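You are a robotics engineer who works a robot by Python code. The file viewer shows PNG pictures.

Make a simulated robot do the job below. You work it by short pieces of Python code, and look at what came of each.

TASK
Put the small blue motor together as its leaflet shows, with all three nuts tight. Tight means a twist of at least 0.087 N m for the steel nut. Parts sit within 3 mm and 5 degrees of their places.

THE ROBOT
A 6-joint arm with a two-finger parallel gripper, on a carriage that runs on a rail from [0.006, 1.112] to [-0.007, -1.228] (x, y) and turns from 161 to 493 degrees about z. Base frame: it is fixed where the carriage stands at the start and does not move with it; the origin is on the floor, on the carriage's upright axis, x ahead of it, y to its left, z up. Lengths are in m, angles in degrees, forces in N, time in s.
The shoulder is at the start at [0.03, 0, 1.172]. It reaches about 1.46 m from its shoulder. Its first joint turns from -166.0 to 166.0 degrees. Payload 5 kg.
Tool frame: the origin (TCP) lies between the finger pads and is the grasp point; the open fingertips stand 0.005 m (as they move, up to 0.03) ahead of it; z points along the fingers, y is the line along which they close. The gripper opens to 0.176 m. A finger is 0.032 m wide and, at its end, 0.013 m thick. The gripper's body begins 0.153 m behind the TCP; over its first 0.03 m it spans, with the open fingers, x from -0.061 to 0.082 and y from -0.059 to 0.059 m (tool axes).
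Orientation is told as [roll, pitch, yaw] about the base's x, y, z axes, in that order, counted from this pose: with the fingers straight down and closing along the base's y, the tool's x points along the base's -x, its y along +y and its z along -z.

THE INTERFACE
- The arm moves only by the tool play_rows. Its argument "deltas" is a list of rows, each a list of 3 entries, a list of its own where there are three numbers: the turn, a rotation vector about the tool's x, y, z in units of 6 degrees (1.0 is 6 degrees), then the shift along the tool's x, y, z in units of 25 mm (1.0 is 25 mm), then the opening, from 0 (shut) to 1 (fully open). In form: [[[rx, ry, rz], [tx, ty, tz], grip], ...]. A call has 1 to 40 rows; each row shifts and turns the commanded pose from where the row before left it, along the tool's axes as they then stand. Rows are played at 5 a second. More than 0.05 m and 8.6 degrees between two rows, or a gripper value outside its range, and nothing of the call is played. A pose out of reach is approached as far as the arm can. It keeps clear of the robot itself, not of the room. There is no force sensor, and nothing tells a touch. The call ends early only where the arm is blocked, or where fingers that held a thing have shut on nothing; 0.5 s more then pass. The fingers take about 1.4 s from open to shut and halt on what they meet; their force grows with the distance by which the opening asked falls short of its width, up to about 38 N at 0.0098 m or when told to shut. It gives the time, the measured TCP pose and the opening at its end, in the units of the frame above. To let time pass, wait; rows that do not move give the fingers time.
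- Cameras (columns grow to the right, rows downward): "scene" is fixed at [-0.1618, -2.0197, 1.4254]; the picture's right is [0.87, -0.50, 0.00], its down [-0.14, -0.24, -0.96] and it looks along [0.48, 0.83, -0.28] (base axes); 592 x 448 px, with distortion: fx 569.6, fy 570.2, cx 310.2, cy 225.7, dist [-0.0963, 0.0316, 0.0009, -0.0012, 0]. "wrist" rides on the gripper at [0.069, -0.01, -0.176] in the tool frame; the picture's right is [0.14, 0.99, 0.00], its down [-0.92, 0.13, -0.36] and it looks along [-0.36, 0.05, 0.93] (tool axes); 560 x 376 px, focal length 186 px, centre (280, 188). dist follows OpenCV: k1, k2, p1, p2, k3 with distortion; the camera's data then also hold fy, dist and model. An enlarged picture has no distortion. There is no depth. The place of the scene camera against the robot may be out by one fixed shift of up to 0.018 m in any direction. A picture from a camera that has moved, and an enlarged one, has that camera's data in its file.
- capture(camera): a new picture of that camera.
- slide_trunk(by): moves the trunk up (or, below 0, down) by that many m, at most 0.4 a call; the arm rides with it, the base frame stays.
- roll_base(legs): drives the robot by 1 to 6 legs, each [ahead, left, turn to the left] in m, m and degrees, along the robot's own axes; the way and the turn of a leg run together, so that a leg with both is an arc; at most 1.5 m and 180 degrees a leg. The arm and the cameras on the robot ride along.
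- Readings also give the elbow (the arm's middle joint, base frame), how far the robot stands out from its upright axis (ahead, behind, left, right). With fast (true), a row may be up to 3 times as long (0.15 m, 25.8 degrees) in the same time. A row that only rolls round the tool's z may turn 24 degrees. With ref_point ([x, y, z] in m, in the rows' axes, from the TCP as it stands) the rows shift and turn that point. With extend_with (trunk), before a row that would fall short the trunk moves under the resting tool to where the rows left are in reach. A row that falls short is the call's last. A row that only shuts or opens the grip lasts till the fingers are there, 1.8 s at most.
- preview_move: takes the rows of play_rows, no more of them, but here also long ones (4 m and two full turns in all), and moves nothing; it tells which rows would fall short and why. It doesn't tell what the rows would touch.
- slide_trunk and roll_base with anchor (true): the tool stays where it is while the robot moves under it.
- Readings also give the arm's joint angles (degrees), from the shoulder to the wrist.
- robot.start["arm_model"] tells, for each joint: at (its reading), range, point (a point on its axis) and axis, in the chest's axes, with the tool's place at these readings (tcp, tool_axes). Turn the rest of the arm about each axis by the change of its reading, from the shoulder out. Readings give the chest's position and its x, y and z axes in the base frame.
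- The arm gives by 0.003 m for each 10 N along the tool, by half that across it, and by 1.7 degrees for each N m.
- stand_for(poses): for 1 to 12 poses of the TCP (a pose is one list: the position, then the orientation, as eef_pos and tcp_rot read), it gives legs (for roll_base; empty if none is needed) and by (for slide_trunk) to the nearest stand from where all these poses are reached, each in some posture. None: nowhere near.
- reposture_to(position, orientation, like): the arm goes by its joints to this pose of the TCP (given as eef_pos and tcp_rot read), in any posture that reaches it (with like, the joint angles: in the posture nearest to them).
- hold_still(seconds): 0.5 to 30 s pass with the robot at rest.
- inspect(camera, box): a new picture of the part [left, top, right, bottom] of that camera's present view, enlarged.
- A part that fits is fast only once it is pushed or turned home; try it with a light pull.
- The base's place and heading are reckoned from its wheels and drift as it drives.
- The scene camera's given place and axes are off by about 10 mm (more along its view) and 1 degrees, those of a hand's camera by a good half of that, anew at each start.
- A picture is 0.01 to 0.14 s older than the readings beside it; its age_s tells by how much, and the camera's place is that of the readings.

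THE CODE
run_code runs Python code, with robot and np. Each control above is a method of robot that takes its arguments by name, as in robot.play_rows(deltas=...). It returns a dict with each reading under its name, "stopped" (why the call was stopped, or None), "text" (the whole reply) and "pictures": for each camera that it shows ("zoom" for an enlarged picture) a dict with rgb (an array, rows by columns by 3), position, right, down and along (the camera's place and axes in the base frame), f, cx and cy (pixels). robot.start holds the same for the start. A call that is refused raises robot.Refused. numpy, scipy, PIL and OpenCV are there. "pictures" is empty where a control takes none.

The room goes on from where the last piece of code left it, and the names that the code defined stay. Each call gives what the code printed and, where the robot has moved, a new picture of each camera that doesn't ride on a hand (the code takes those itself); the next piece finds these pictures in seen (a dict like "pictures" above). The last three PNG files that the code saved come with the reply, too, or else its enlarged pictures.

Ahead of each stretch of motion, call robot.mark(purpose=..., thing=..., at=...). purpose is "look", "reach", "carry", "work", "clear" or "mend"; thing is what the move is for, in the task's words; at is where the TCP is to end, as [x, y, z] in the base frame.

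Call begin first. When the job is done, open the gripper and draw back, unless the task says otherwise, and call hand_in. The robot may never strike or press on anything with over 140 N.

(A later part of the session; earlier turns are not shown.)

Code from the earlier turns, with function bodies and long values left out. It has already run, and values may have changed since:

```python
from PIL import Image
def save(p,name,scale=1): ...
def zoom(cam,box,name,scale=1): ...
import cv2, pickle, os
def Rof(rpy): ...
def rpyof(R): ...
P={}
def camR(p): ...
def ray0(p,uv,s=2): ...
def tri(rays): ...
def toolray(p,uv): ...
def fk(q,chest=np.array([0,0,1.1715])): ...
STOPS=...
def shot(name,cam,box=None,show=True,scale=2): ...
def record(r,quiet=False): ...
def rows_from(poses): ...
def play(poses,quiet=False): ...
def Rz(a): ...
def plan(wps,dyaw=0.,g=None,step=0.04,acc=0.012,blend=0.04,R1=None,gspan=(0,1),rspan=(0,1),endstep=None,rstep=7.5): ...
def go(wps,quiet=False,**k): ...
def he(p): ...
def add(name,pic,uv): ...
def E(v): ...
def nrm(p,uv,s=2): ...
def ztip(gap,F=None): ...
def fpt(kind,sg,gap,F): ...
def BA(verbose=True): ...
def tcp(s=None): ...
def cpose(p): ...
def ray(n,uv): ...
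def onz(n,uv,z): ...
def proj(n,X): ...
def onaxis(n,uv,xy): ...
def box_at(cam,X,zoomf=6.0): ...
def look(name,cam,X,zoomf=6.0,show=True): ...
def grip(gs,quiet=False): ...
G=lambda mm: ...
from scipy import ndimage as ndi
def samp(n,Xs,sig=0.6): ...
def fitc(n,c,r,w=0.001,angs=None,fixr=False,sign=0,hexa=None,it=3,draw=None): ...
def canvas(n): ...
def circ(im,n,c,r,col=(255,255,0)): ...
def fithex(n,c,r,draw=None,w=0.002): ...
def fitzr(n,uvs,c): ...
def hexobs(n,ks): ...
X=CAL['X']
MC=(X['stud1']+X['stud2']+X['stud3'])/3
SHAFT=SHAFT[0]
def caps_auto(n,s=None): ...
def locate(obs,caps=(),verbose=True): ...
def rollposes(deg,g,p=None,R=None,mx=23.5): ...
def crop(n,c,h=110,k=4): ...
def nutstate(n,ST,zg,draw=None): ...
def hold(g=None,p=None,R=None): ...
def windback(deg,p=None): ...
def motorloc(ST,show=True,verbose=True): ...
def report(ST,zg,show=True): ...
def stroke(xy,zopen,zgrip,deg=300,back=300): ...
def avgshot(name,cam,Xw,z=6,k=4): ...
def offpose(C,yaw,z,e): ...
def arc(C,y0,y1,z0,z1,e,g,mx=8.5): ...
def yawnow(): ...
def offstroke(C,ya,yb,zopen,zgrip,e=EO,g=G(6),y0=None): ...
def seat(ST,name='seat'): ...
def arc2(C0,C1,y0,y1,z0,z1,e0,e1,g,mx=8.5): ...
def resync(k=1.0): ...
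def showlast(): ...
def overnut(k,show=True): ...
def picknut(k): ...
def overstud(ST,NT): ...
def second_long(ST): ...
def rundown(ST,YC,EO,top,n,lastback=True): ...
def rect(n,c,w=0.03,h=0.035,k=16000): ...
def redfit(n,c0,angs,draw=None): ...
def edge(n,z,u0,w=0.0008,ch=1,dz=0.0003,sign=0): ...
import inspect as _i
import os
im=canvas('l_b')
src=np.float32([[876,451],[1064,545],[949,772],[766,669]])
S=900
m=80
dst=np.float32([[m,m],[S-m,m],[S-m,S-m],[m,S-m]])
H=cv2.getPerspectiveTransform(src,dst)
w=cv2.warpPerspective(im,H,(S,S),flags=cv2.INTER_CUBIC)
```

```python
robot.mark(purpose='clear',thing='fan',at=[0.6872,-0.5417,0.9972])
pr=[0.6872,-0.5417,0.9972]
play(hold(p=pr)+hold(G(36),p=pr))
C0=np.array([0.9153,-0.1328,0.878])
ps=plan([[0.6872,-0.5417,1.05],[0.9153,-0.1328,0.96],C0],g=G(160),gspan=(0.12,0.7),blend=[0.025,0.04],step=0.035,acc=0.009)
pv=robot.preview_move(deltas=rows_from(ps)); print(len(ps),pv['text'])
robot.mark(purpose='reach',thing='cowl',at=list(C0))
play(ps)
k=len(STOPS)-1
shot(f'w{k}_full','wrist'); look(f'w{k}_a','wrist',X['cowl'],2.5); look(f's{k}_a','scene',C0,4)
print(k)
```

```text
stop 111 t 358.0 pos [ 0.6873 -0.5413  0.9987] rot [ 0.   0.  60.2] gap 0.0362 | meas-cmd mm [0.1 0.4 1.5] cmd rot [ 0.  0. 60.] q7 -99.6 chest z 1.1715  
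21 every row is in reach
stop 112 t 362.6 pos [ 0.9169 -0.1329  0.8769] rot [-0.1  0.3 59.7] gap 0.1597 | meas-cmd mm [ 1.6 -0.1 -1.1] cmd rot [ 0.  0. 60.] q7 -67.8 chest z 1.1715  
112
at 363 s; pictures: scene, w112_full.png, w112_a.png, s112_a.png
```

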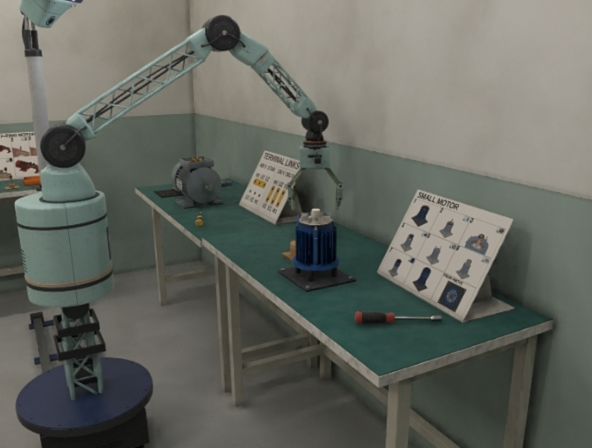

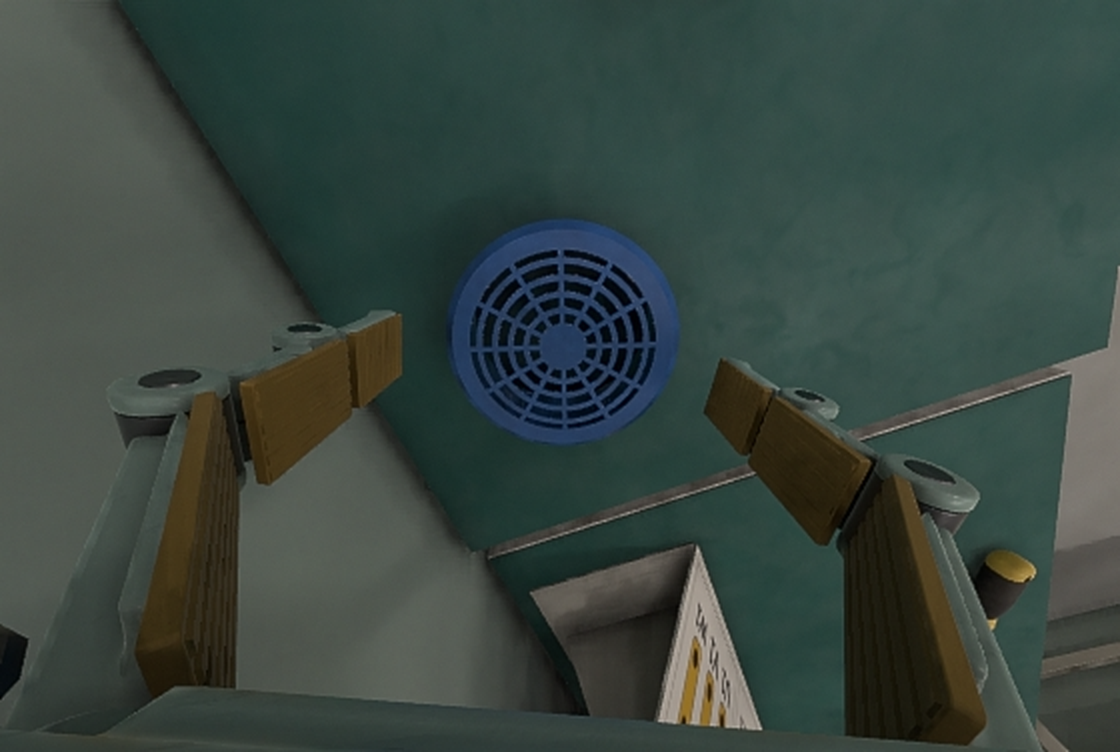

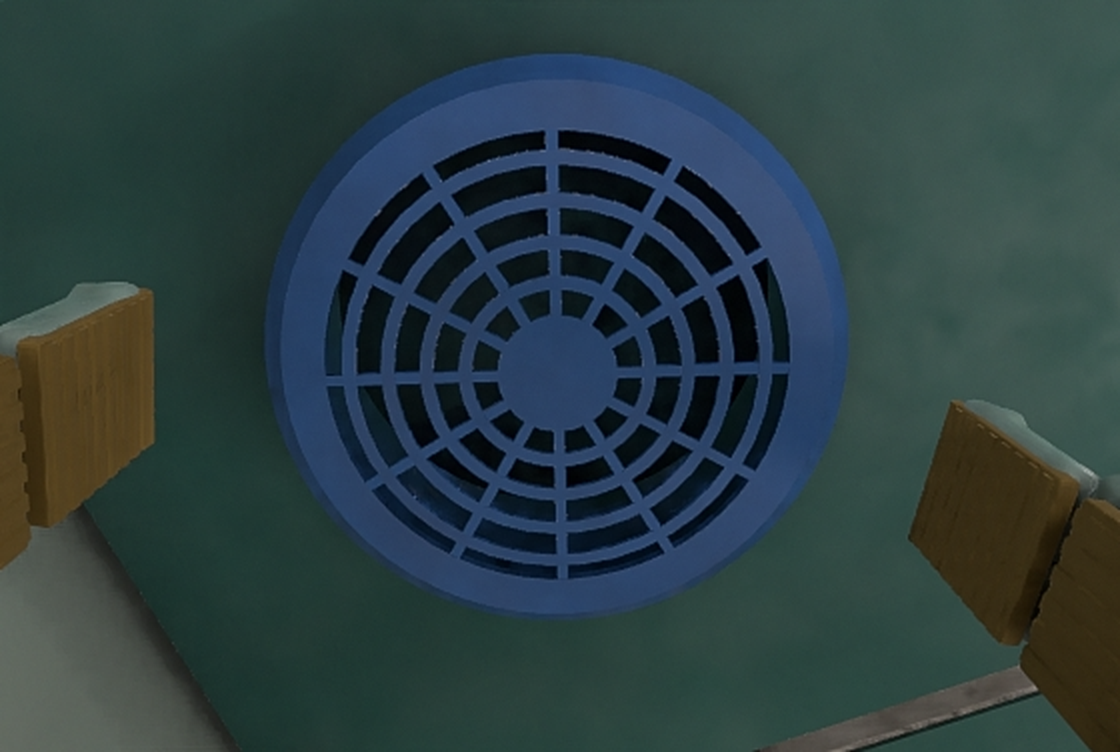

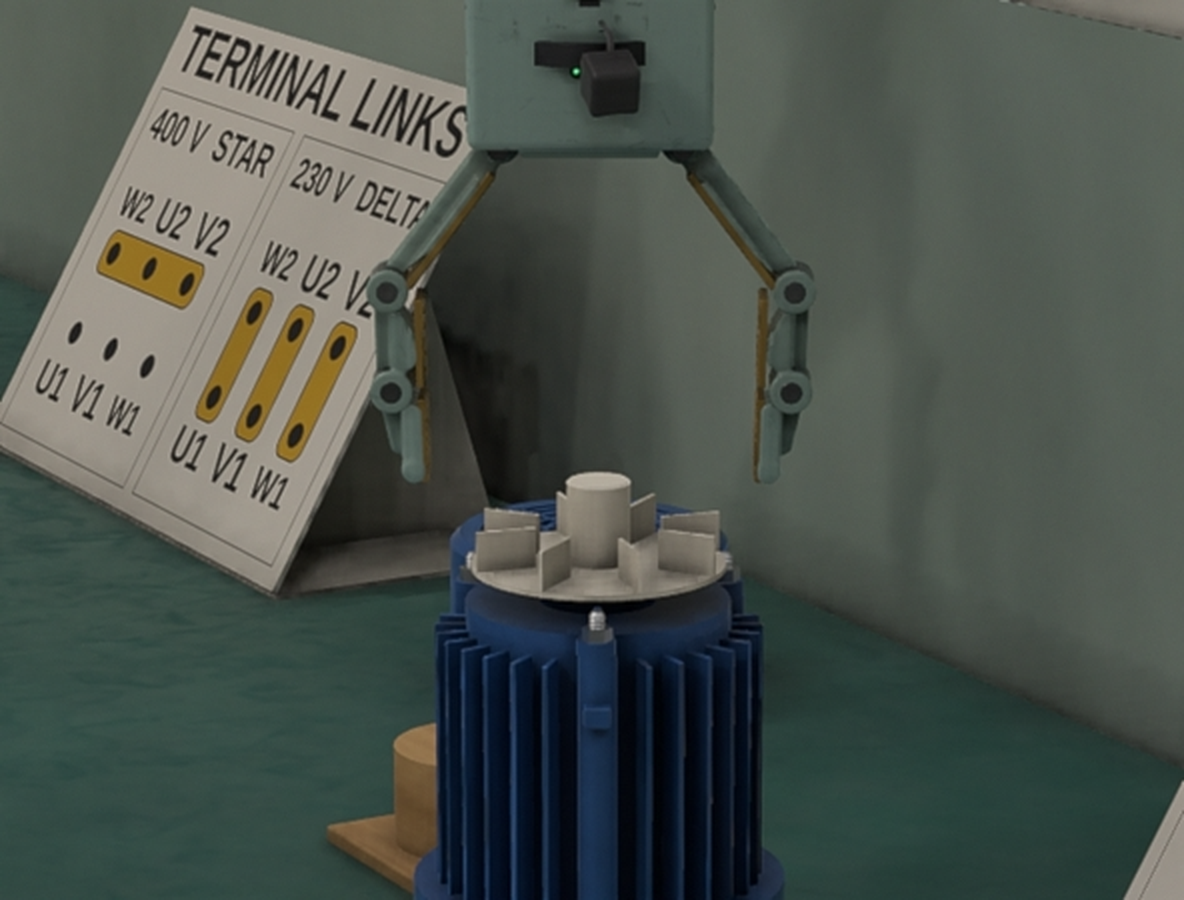

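```python
print(tcp()[0],rpyof(tcp()[1]))
caps=caps_auto('s112_a'); print(caps)
locate([],caps)
n='w112_a'; d=canvas(n).copy()
for z in (0.8375,):
    for r in (0.0637,0.0543,0.014):
        print(z,r,fitc(n,[0.9153,-0.1328,z],r,w=0.002,draw=d))
    print('outer',fitc(n,[0.9153,-0.1328,z-0.005],0.0688,w=0.002,draw=d))
def spokes(n,c):
    th=np.radians(np.arange(0,360,0.25)); out=0
    for r in (0.0255,0.0345,0.0435):
        v=samp(n,np.stack([c[0]+r*np.cos(th),c[1]+r*np.sin(th),0*th+c[2]],1)); v=np.nan_to_num(v[:,2]-v[:,0]); out=out+(v*np.exp(12j*th)).sum()
    return np.degrees(np.angle(out))/12
cc=fitc(n,[0.9153,-0.1328,0.8375],0.0543,w=0.002)[0]
print('spokes',spokes(n,cc))
for uv in [(551,135),(783,368),(562,574),(332,381)]:
    q=onz(n,uv,0.8375)-cc; print(np.degrees(np.arctan2(q[1],q[0])))
Image.fromarray(d).save('a.png')
look('w112_b','wrist',X['cowl'],4,show=False); Image.fromarray(np.clip(canvas('w112_b')*2.2,0,255).astype(np.uint8)).save('b.png')
```

```text
[ 0.9179 -0.1323  0.8771] [-0.0454  0.2522 59.6632]
[('s112_a', (1, 1), array([390.8312, 393.1279])), ('s112_a', (-1, 1), array([791.3237, 393.8087]))]
located 112 [ 0.9175 -0.1322  0.8771] [-0.04  0.25 59.66] est-cmd [ 2.2  0.6 -0.9] n 0 2 max res 0.9
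0.8375 0.0637 (array([ 0.9153, -0.1328,  0.8375]), 0.064, 0.045, 0.0)
0.8375 0.0543 (array([ 0.9153, -0.1328,  0.8375]), 0.05387, 0.076, 0.0)
0.8375 0.014 (array([ 0.9152, -0.1328,  0.8375]), 0.01406, 0.114, 0.0)
outer (array([ 0.9153, -0.1328,  0.8325]), 0.06899, 0.044, 0.0)
spokes 9.466660557591288
-110.47323685544289
159.5735221248683
69.19873874376583
-20.68679538592944
at 363 s; pictures: a.png, b.png
```

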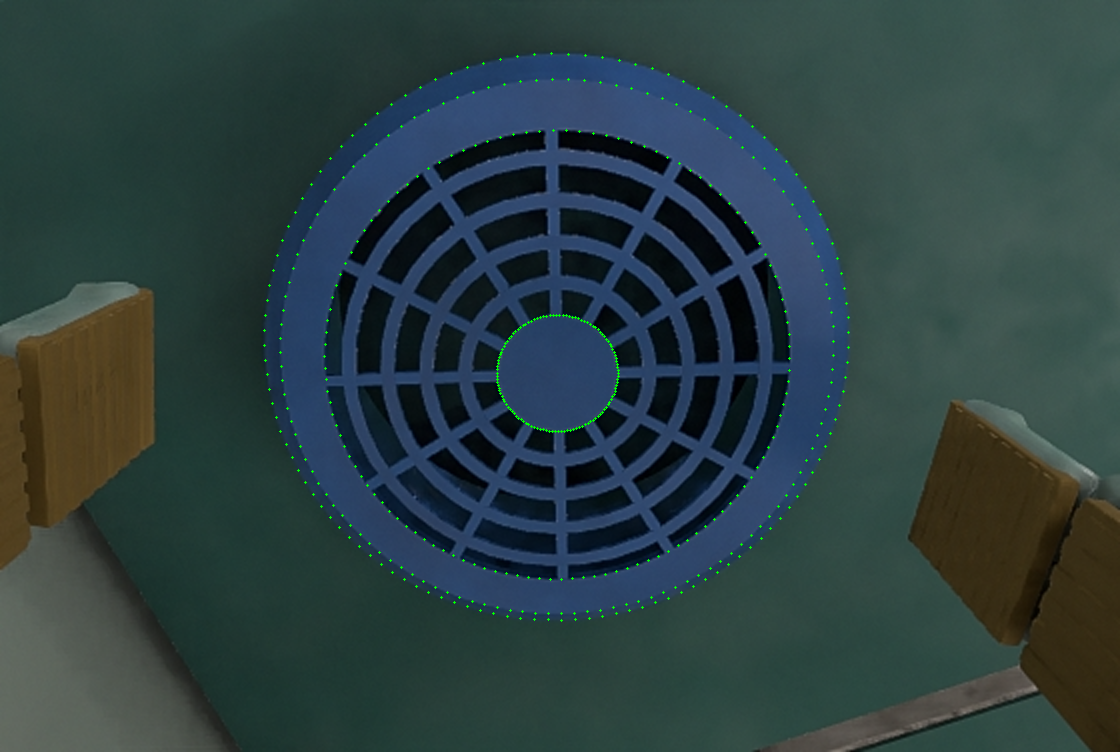

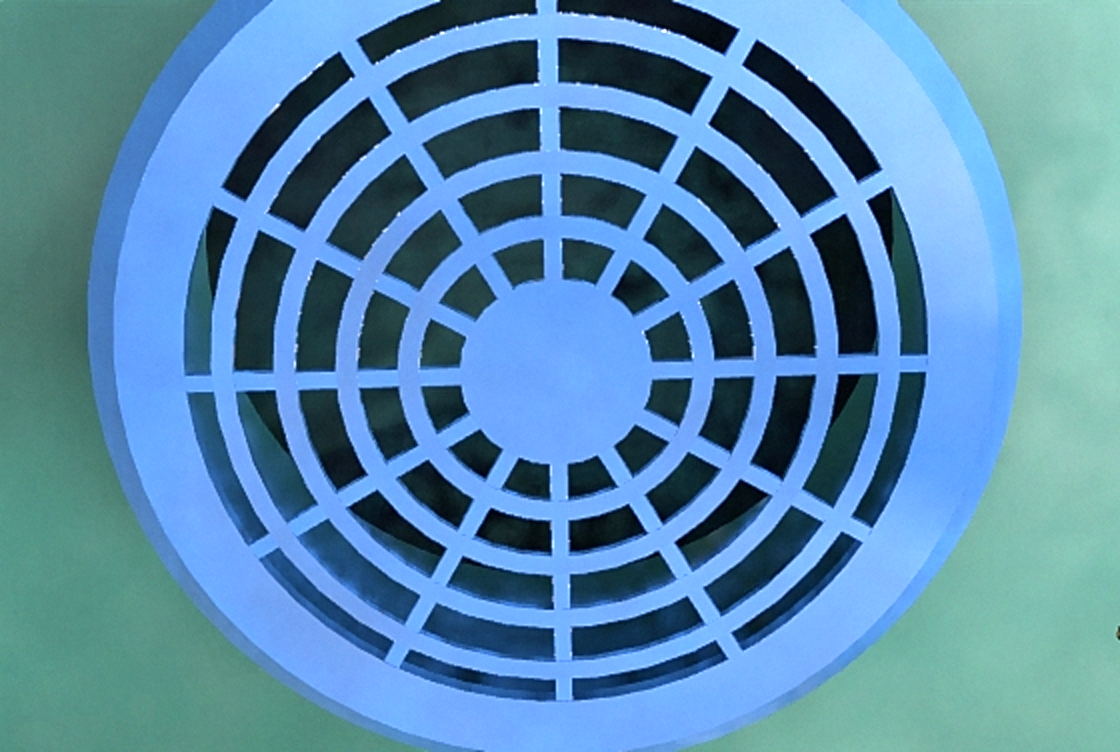

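```python
resync(0.6)
C1=np.array([0.9153,-0.1328,0.8205])
robot.mark(purpose='reach',thing='cowl',at=list(C1))
ps=plan([C1],dyaw=9.8,g=G(152),gspan=(0.5,1),step=0.02,acc=0.007)
play(ps+[(ps[-1][0],ps[-1][1],G(120))])
k=len(STOPS)-1
look(f'w{k}_a','wrist',X['cowl'],1.9); look(f's{k}_a','scene',C1+[0,0,0.03],5)
caps=caps_auto(f's{k}_a'); 
if caps: locate([],caps)
n=f'w{k}_a'
for r in (0.064,0.0539,0.014): print(fitc(n,X['cowl'],r,w=0.002))
print(tcp()[0],rpyof(tcp()[1]))
```

```text
stop 113 t 364.7 pos [ 0.9148 -0.1333  0.8214] rot [-0.2  0.1 69.8] gap 0.1381 | meas-cmd mm [-0.5 -0.5  0.9] cmd rot [ 0.   0.  69.8] q7 -77.9 chest z 1.1715  
located 113 [ 0.9148 -0.1333  0.8207] [-0.21  0.1  69.71] est-cmd [-0.5 -0.5  0.2] n 0 2 max res 0.6
(array([ 0.9146, -0.1337,  0.8374]), 0.06394, 0.076, 0.0)
(array([ 0.9146, -0.1338,  0.8374]), 0.05379, 0.076, 0.0)
(array([ 0.9145, -0.1338,  0.8374]), 0.01406, 0.116, 0.0)
[ 0.9148 -0.1333  0.8207] [-0.2085  0.1042 69.7097]
at 365 s; pictures: scene, w113_a.png, s113_a.png
```

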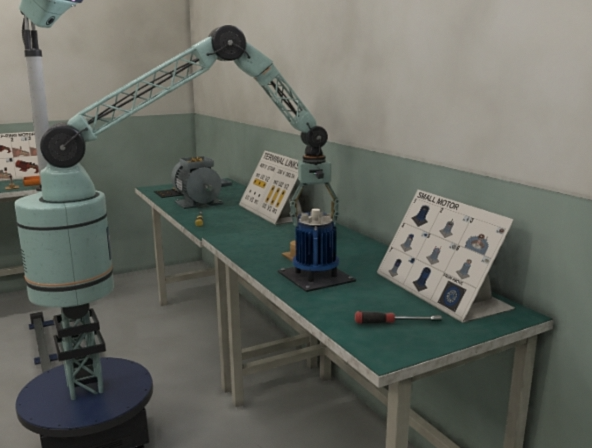

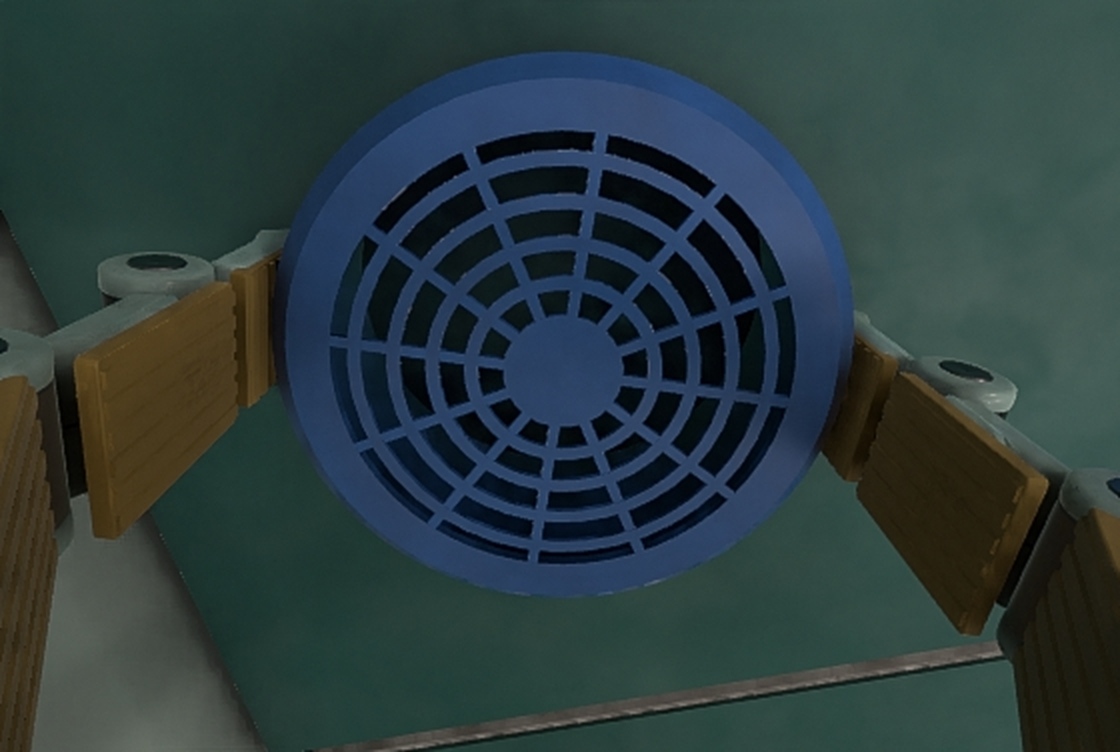

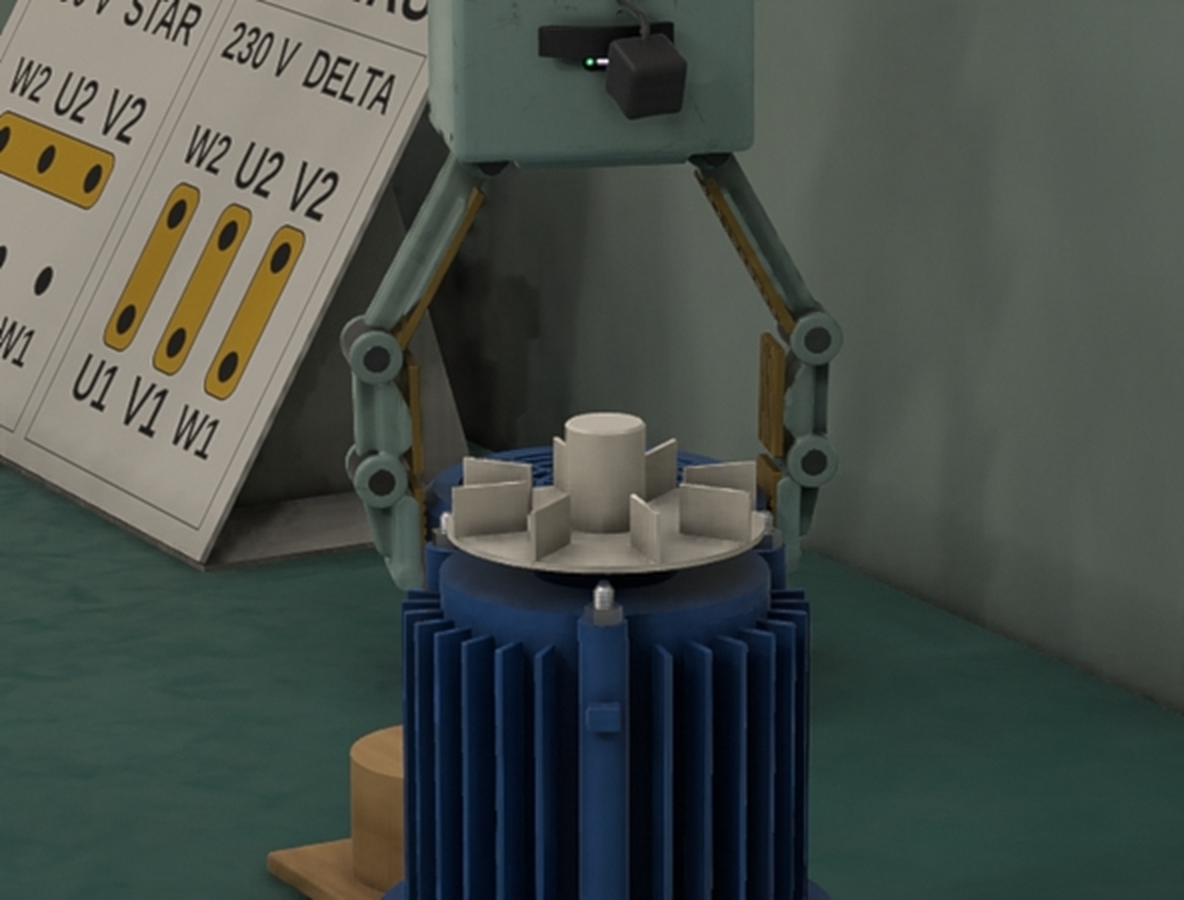

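```python
C2=np.array([0.6872,-0.5414,1.011])
ps=plan([[0.9153,-0.1328,0.92],[0.765,-0.40,1.075],[0.6872,-0.5414,1.075],C2],dyaw=-9.8,blend=[0.05,0.06,0.03],rspan=(0.1,0.8),step=0.035,acc=0.008,endstep=0.005)
pv=robot.preview_move(deltas=rows_from(ps)); print(len(ps),pv['text'])
robot.mark(purpose='carry',thing='cowl',at=list(C2))
play(ps)
k=len(STOPS)-1
t,R=tcp()
look(f'w{k}_a','wrist',t+[0,0,0.0168],1.9); look(f's{k}_a','scene',t+[0,0,-0.035],6)
shot(f'w{k}_full','wrist')
caps=caps_auto(f's{k}_a'); print(caps)
```

```text
24 every row is in reach
stop 114 t 369.9 pos [ 0.6865 -0.541   1.0104] rot [ 0.2  0.1 60. ] gap 0.1381 | meas-cmd mm [-0.7  0.4 -0.6] cmd rot [ 0.  0. 60.] q7 -99.5 chest z 1.1715  
[('s114_a', (1, 1), array([253.5669, 236.5565])), ('s114_a', (-1, 1), array([932.8047, 238.396 ]))]
at 370 s; pictures: scene, w114_a.png, s114_a.png, w114_full.png
```

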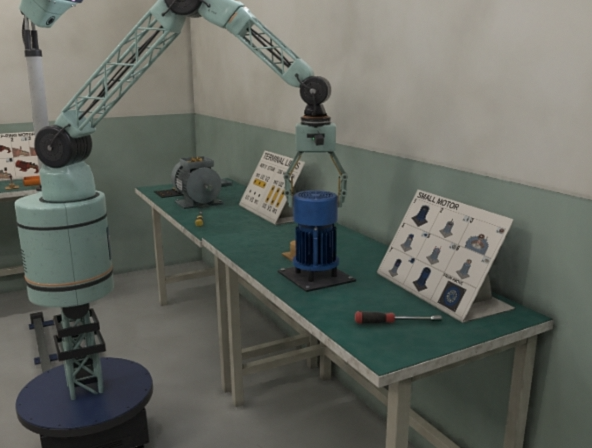

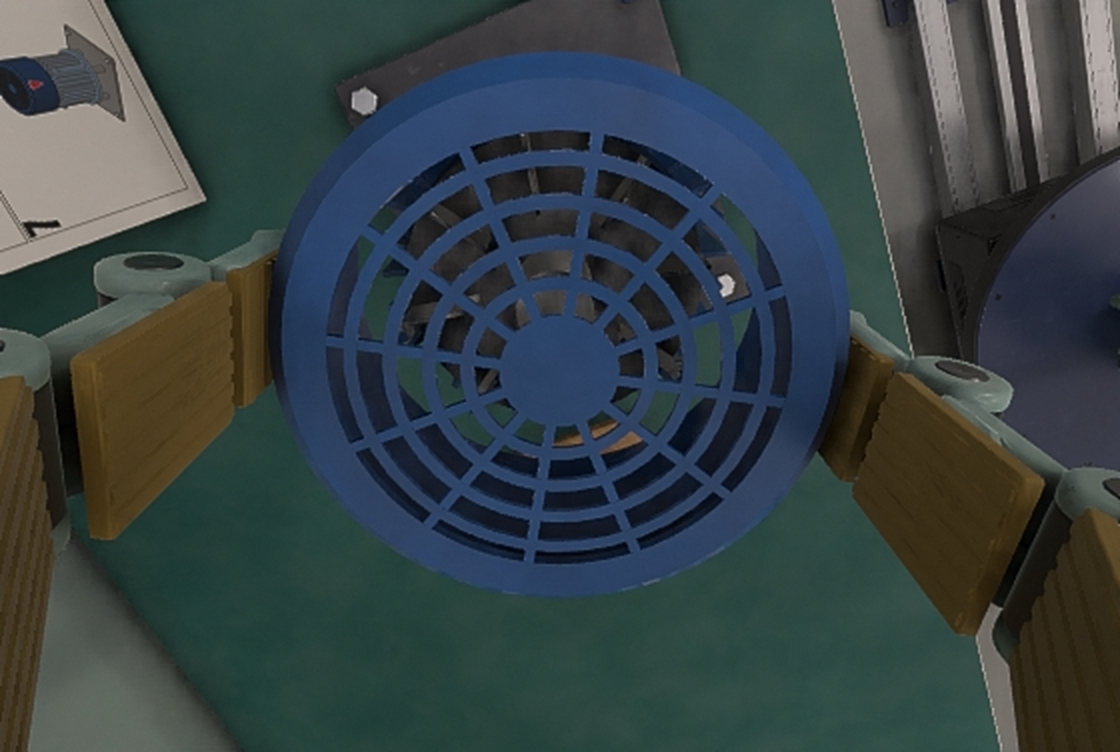

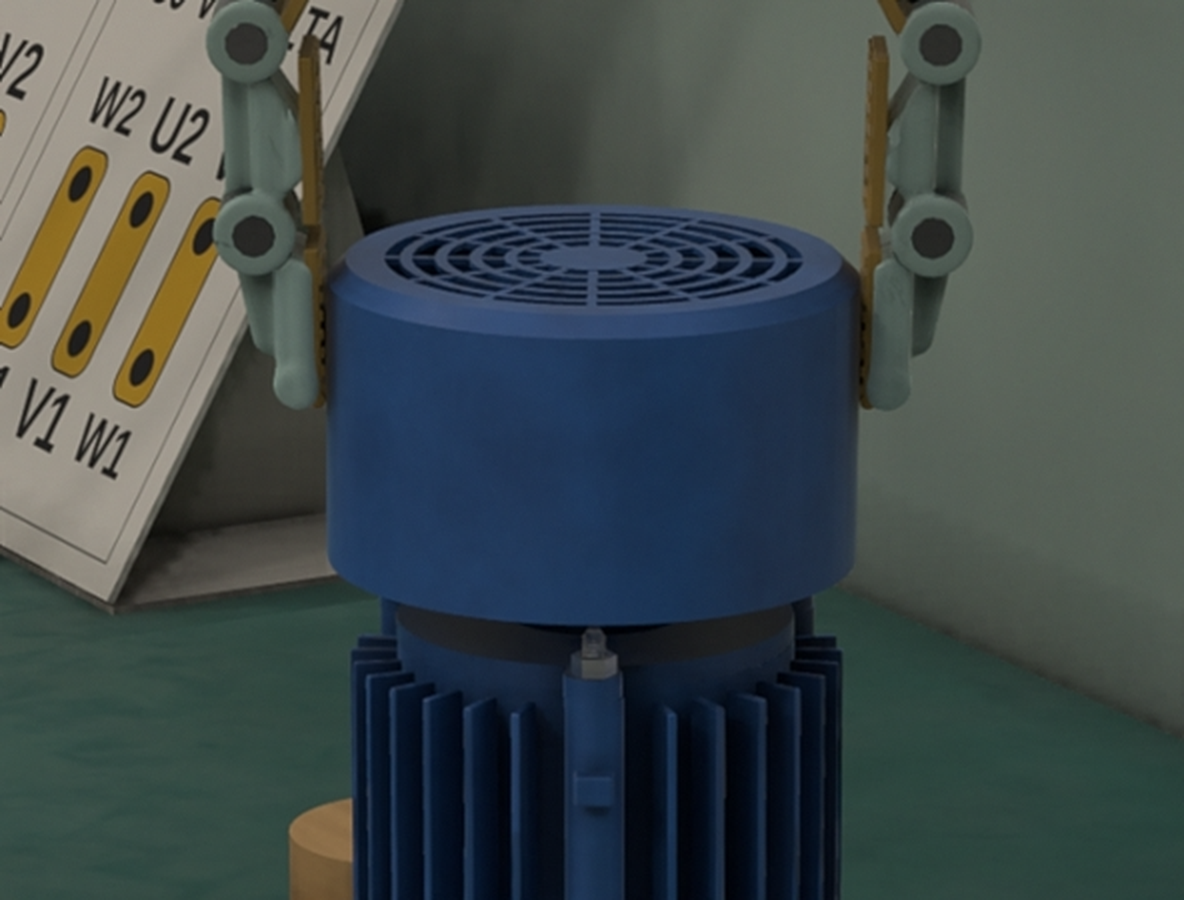

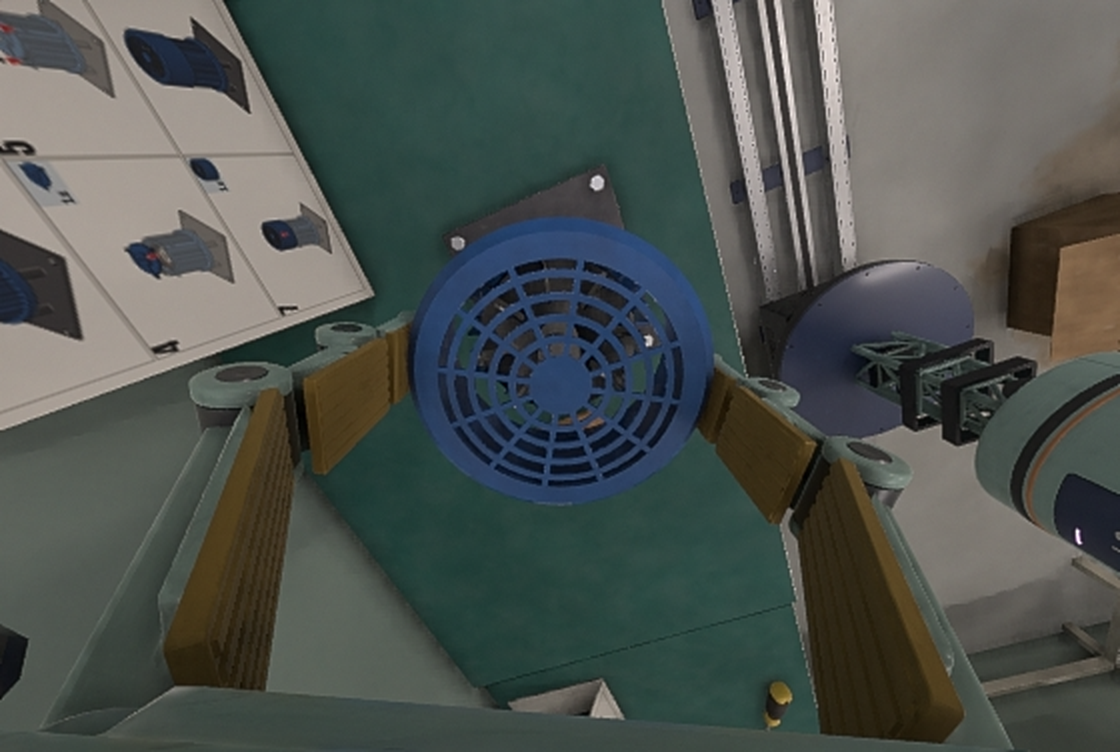

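```python
obs=[]
for b in ('bolt1','bolt2','bolt3'):
    look(f'w114_{b}','wrist',X[b],6,show=False); obs+=hexobs(f'w114_{b}',[b])
t,R=locate(obs,caps)
n='w114_a'; d=canvas(n).copy()
for r in (0.064,0.0539,0.014): f=fitc(n,t+[0,0,0.0168],r,w=0.002,draw=d); print(f)
print('spokes',spokes(n,f[0]))
n='s114_a'; d=canvas(n).copy()
print('top',fitc(n,t+[0,0,0.0168],0.064,w=0.002,fixr=True,draw=d))
print('bot',fitc(n,t+[0,0,0.0168-0.079],0.069,w=0.004,fixr=True,angs=np.arange(150,331,3),draw=d))
print('bot',fitc(n,t+[0,0,0.0168-0.080],0.069,w=0.004,fixr=True,angs=np.arange(150,331,3)))
for a,b in [((328,420),(858.5,420)),((328.5,545),(856,545)),((351.5,680),(842.5,680))]:
    print(onaxis(n,a,SHAFT),onaxis(n,b,SHAFT))
print('block',onaxis(n,(594,780),np.array(SHAFT[:2])+0.068*np.array([np.cos(np.radians(239.7)),np.sin(np.radians(239.7))])))
print(SHAFT,MC)
Image.fromarray(np.clip(d*1.8,0,255).astype(np.uint8)).save('a.png')
```

```text
located 114 [ 0.6867 -0.5413  1.0105] [ 0.21  0.02 60.02] est-cmd [-0.5  0.1 -0.5] n 2 2 max res 0.7
(array([ 0.6865, -0.5417,  1.0273]), 0.06397, 0.157, 0.0)
(array([ 0.6865, -0.5418,  1.0273]), 0.05381, 0.071, 0.0)
(array([ 0.6864, -0.5419,  1.0273]), 0.01402, 0.116, 0.0)
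spokes -0.19782242679258608
top (array([ 0.6865, -0.5423,  1.0273]), 0.064, 0.616, 0.0)
bot (array([ 0.6869, -0.5415,  0.9483]), 0.069, 0.342, 0.0)
bot (array([ 0.6885, -0.5386,  0.9473]), 0.069, 0.385, 0.0)
(-0.0693, 0.9851) (0.0683, 0.9848)
(-0.0696, 0.9516) (0.0679, 0.9513)
(-0.064, 0.9148) (0.0647, 0.9146)
block (0.0002, 0.9074)
[ 0.687  -0.5417  0.9668] [ 0.687  -0.5419  0.9433]
at 370 s; pictures: a.png
```

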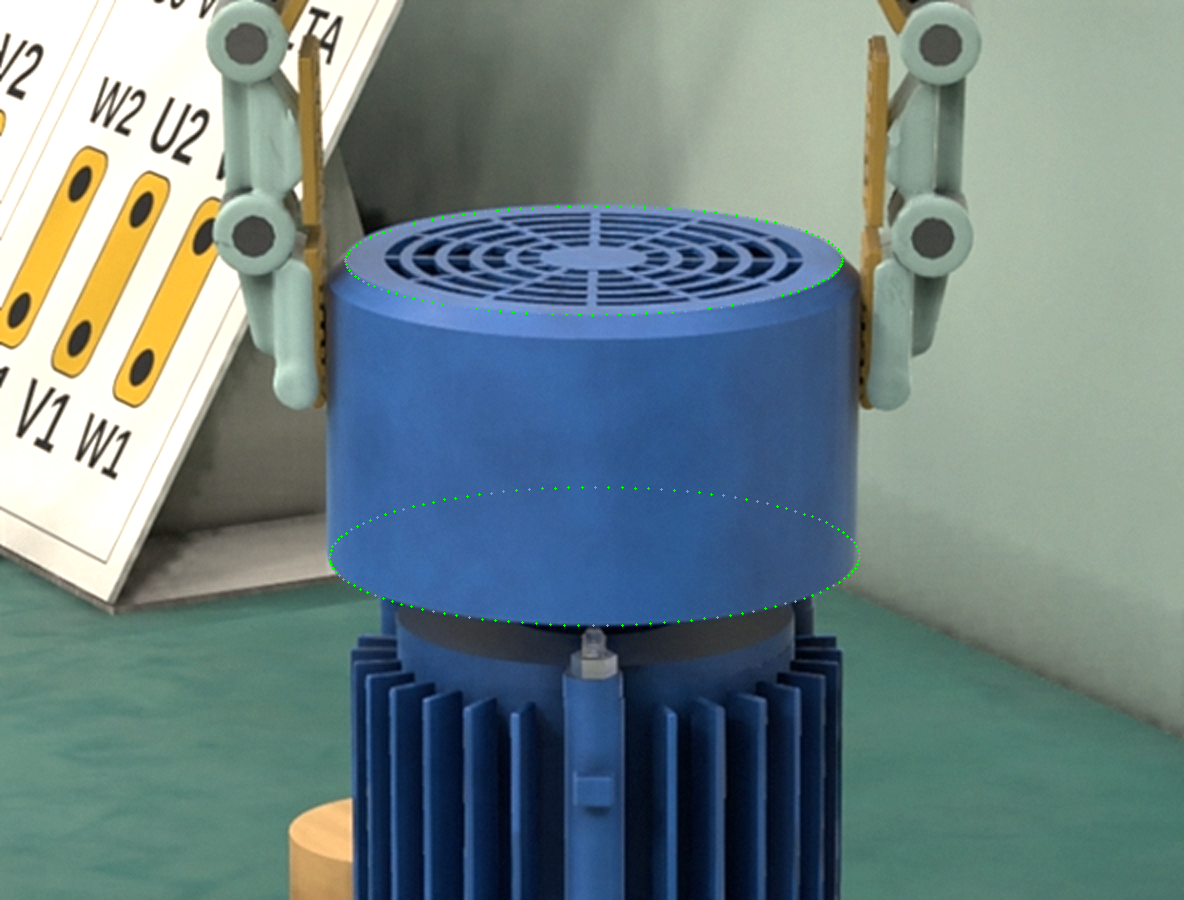

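```python
CXY=[0.6877,-0.5420]
C3=np.array(CXY+[0.9675])
robot.mark(purpose='carry',thing='cowl',at=list(C3))
go([CXY+[1.002],C3],step=0.007,acc=0.004,endstep=0.002,blend=0.003)
def cowlcheck(show=True):
    k=len(STOPS)-1
    look(f's{k}_a','scene',[0.687,-0.5419,0.95],6,show=show); caps=caps_auto(f's{k}_a'); obs=[]
    for b in ('bolt2','bolt3'):
        look(f'w{k}_{b}','wrist',X[b],6,show=False); obs+=hexobs(f'w{k}_{b}',[b])
    t,R=locate(obs,caps)
    n=f'w{k}_a'; look(n,'wrist',t+[0,0,0.0168],1.9,show=show)
    f=fitc(n,t+[0,0,0.0168],0.0539,w=0.002); print('ring',f,'spokes',spokes(n,f[0]))
    n=f's{k}_a'
    for a in (170,200,220,260,280,310):
        zs=np.arange(0.900,0.935,0.0001); c=np.array([0.687+0.069*np.cos(np.radians(a)),-0.5419+0.069*np.sin(np.radians(a))])
        v=0
        for da in np.arange(-6,6.1,1):
            c=np.array([0.687+0.069*np.cos(np.radians(a+da)),-0.5419+0.069*np.sin(np.radians(a+da))])
            v=v+samp(n,np.stack([0*zs+c[0],0*zs+c[1],zs],1)).sum(1)
        print(a,round(zs[np.argmax(ndi.gaussian_filter1d(v,2,order=1))],4),end=' | ')
    print()
cowlcheck()
```

```text
stop 115 t 371.8 pos [ 0.6867 -0.5413  0.9701] rot [-0.1  0.1 60. ] gap 0.1381 | meas-cmd mm [-1.   0.7  2.6] cmd rot [ 0.  0. 60.] q7 -99.4 chest z 1.1716  
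located 115 [ 0.6874 -0.5417  0.9708] [-0.2   0.07 59.96] est-cmd [-0.3  0.3  3.3] n 2 2 max res 2.3
ring (array([ 0.6872, -0.5421,  0.9876]), 0.05378, 0.043, 0.0) spokes -0.16082927810133982
170 0.9088 | 200 0.9089 | 220 0.9088 | 260 0.9088 | 280 0.9087 | 310 0.9082 |
at 372 s; pictures: scene, s115_a.png, w115_a.png
```

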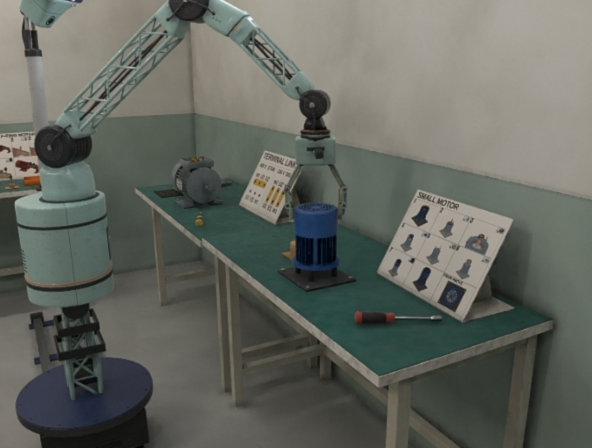

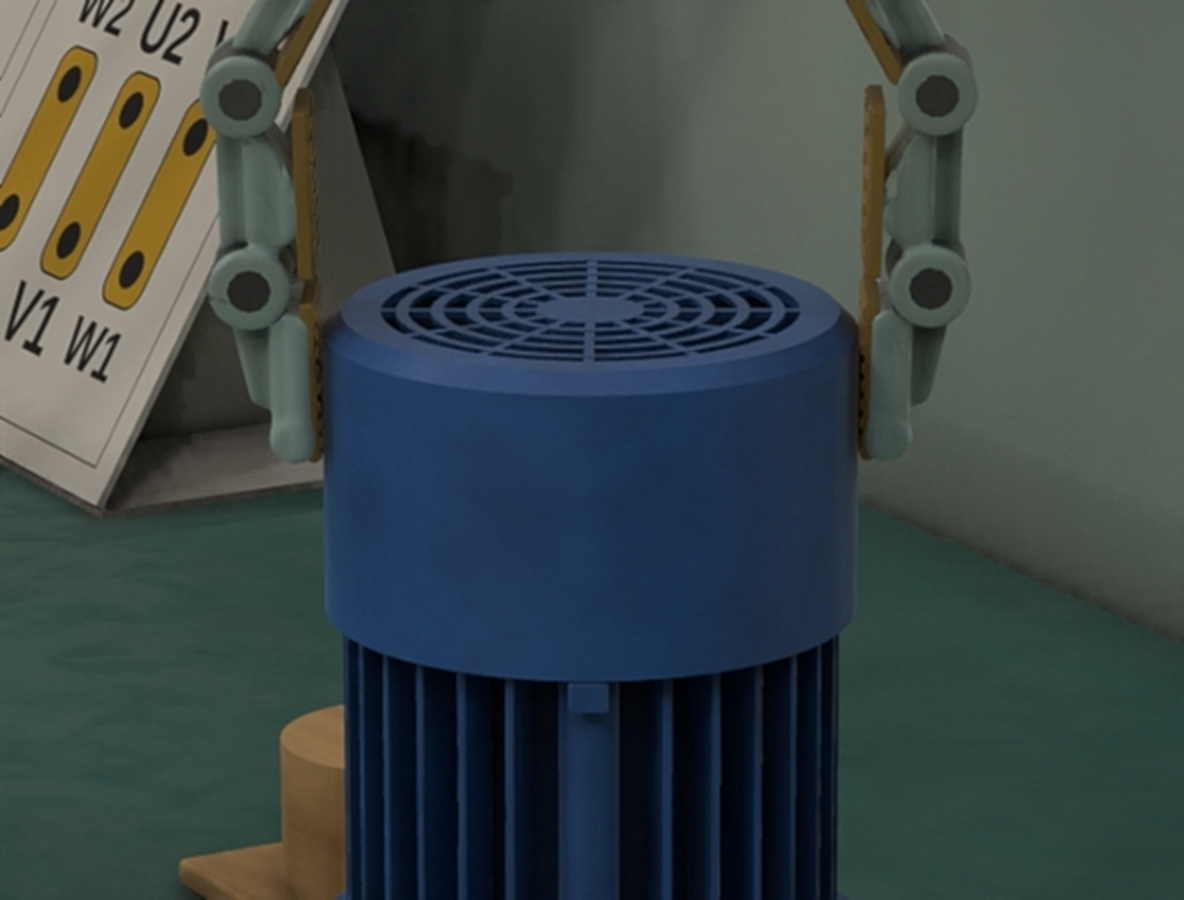

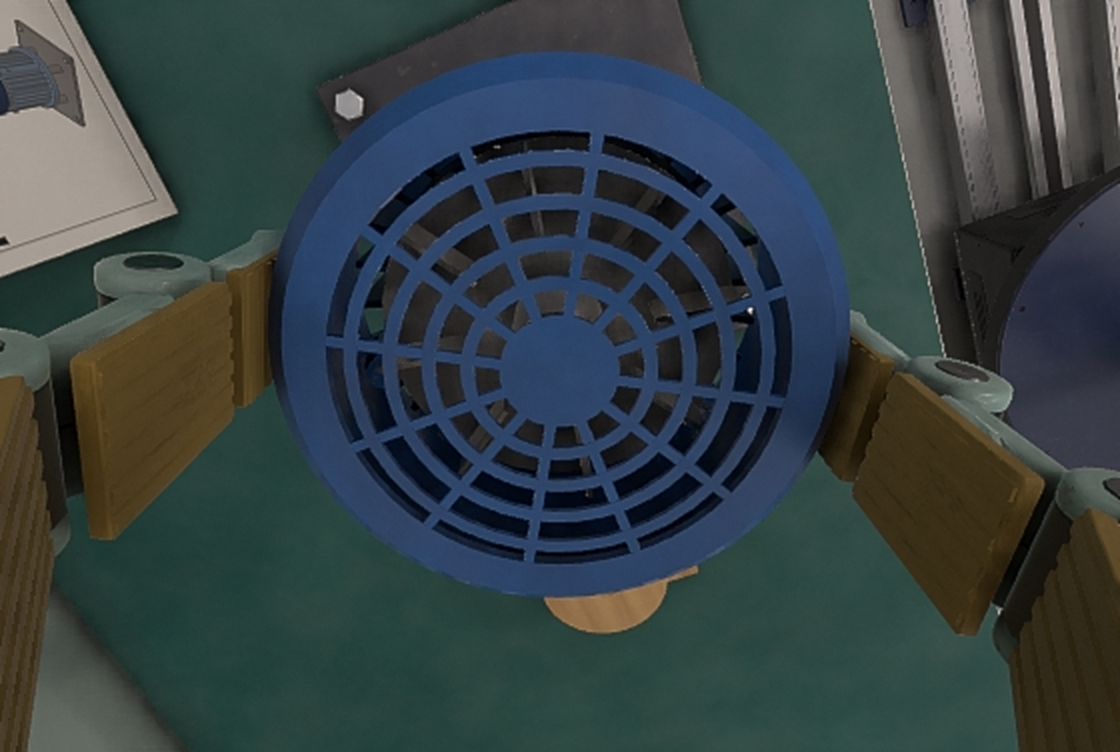

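```python
BL=np.array([0.687+0.068*np.cos(np.radians(239.7)),-0.5419+0.068*np.sin(np.radians(239.7)),0.912])
seat(BL,'a')
robot.mark(purpose='work',thing='cowl',at=CXY+[0.970])
go([[0.6875,-0.5418,0.9595]],step=0.004,acc=0.004)
seat(BL,'b')
cowlcheck(False)
```

```text
stop 116 t 372.6 pos [ 0.6867 -0.5414  0.9697] rot [-0.2 -0.2 59.9] gap 0.1381 | meas-cmd mm [-0.8  0.4 10.2] cmd rot [ 0.  0. 60.] q7 -99.7 chest z 1.172  
located 116 [ 0.6873 -0.5419  0.9707] [-0.17 -0.2  59.93] est-cmd [-0.2 -0.1 11.2] n 2 2 max res 1.6
ring (array([ 0.6872, -0.5421,  0.9875]), 0.05389, 0.076, 0.0) spokes -0.259189298248457
170 0.9087 | 200 0.9089 | 220 0.9088 | 260 0.9088 | 280 0.9087 | 310 0.9082 |
at 373 s; pictures: scene, a.png, b.png
```

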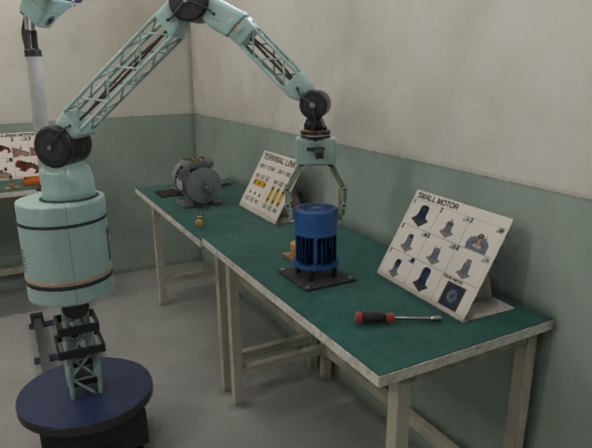

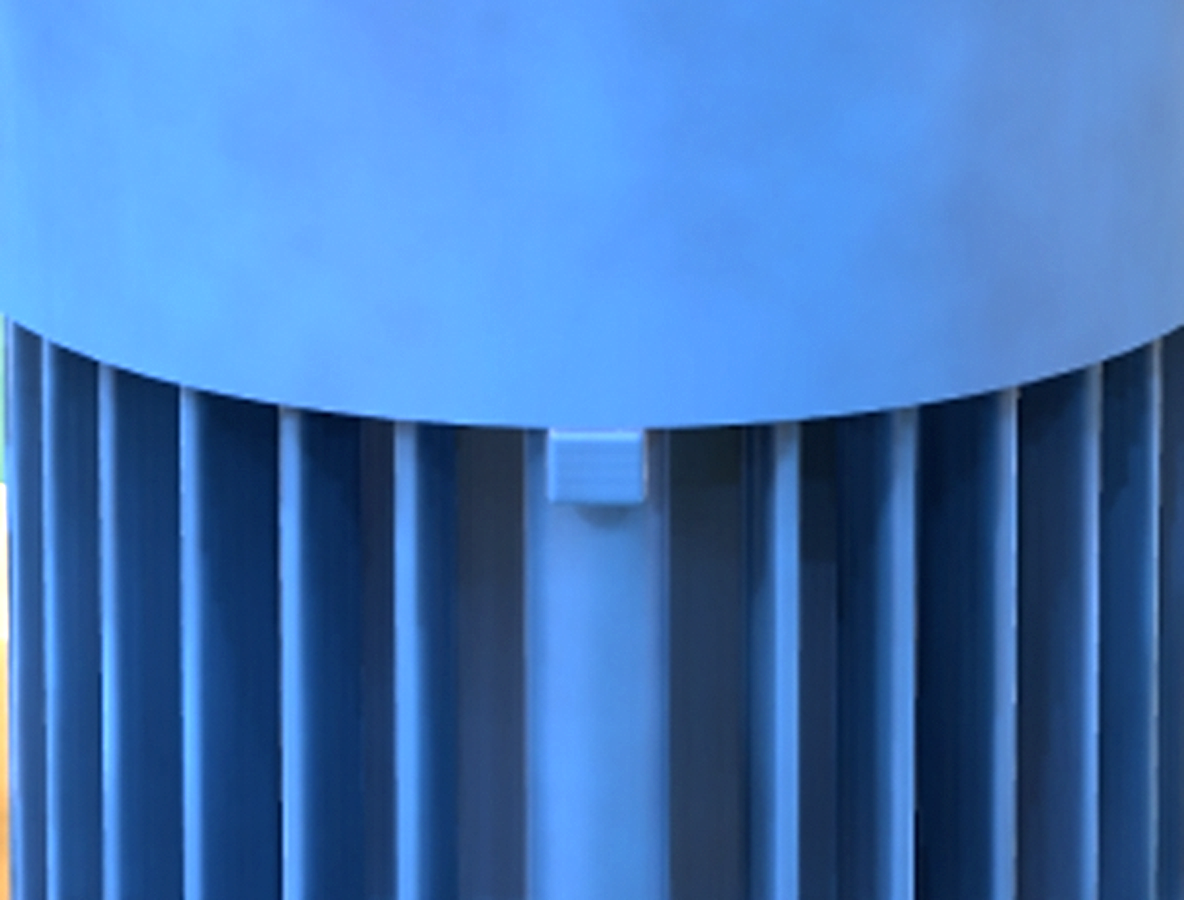

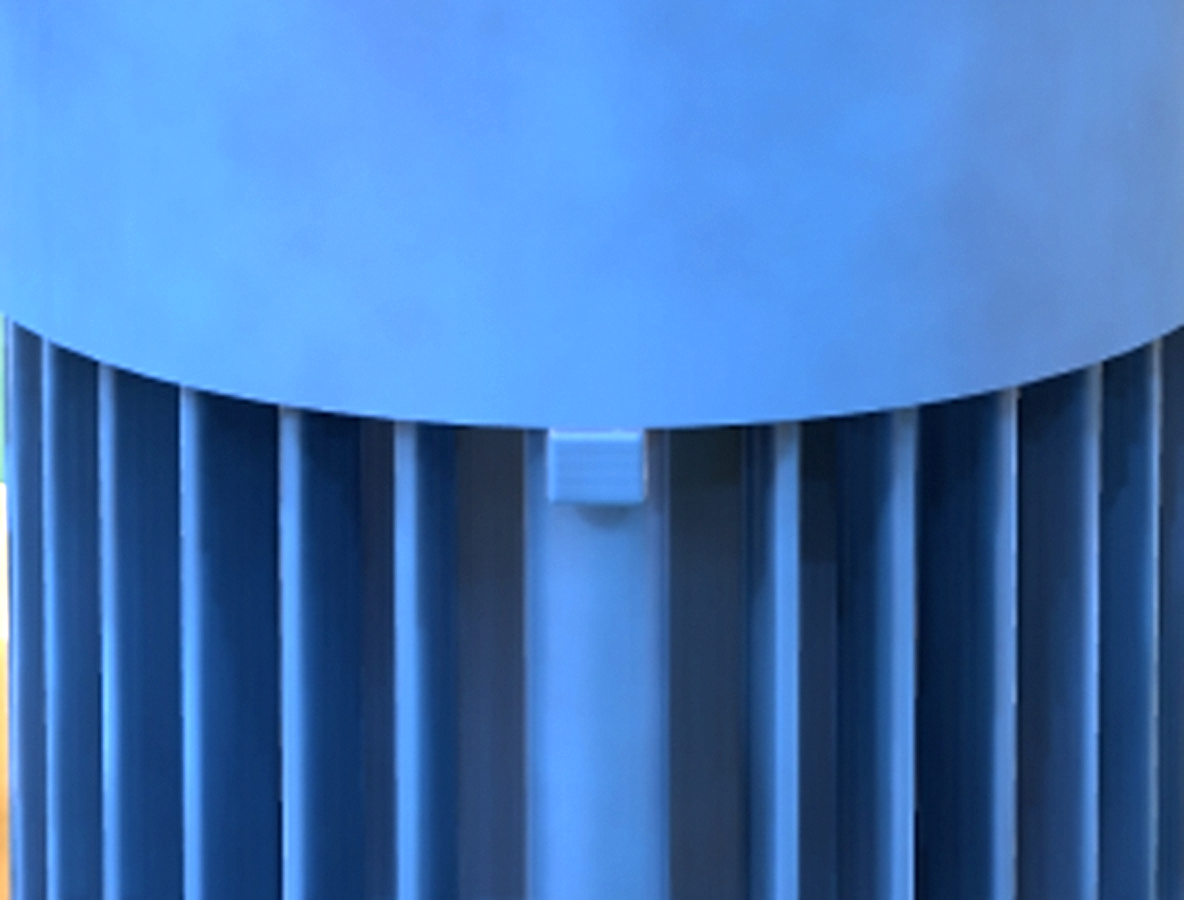

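```python
robot.mark(purpose='work',thing='cowl',at=[0.6874,-0.5418,0.9728])
go([[0.6874,-0.5418,0.9728]],step=0.005,acc=0.004,endstep=0.002)
seat(BL,'c')
cowlcheck(False)
```

```text
stop 117 t 373.9 pos [ 0.6867 -0.5414  0.9696] rot [-0.1 -0.2 59.9] gap 0.1381 | meas-cmd mm [-0.7  0.4 -3.2] cmd rot [ 0.  0. 60.] q7 -99.7 chest z 1.1721  
located 117 [ 0.6873 -0.5419  0.9704] [-0.11 -0.19 59.96] est-cmd [-0.1 -0.1 -2.4] n 2 2 max res 1.4
ring (array([ 0.6872, -0.542 ,  0.9872]), 0.05396, 0.044, 0.0) spokes -0.24260354365206324
170 0.9089 | 200 0.9089 | 220 0.9088 | 260 0.9088 | 280 0.9087 | 310 0.9082 |
at 374 s; pictures: scene, c.png
```

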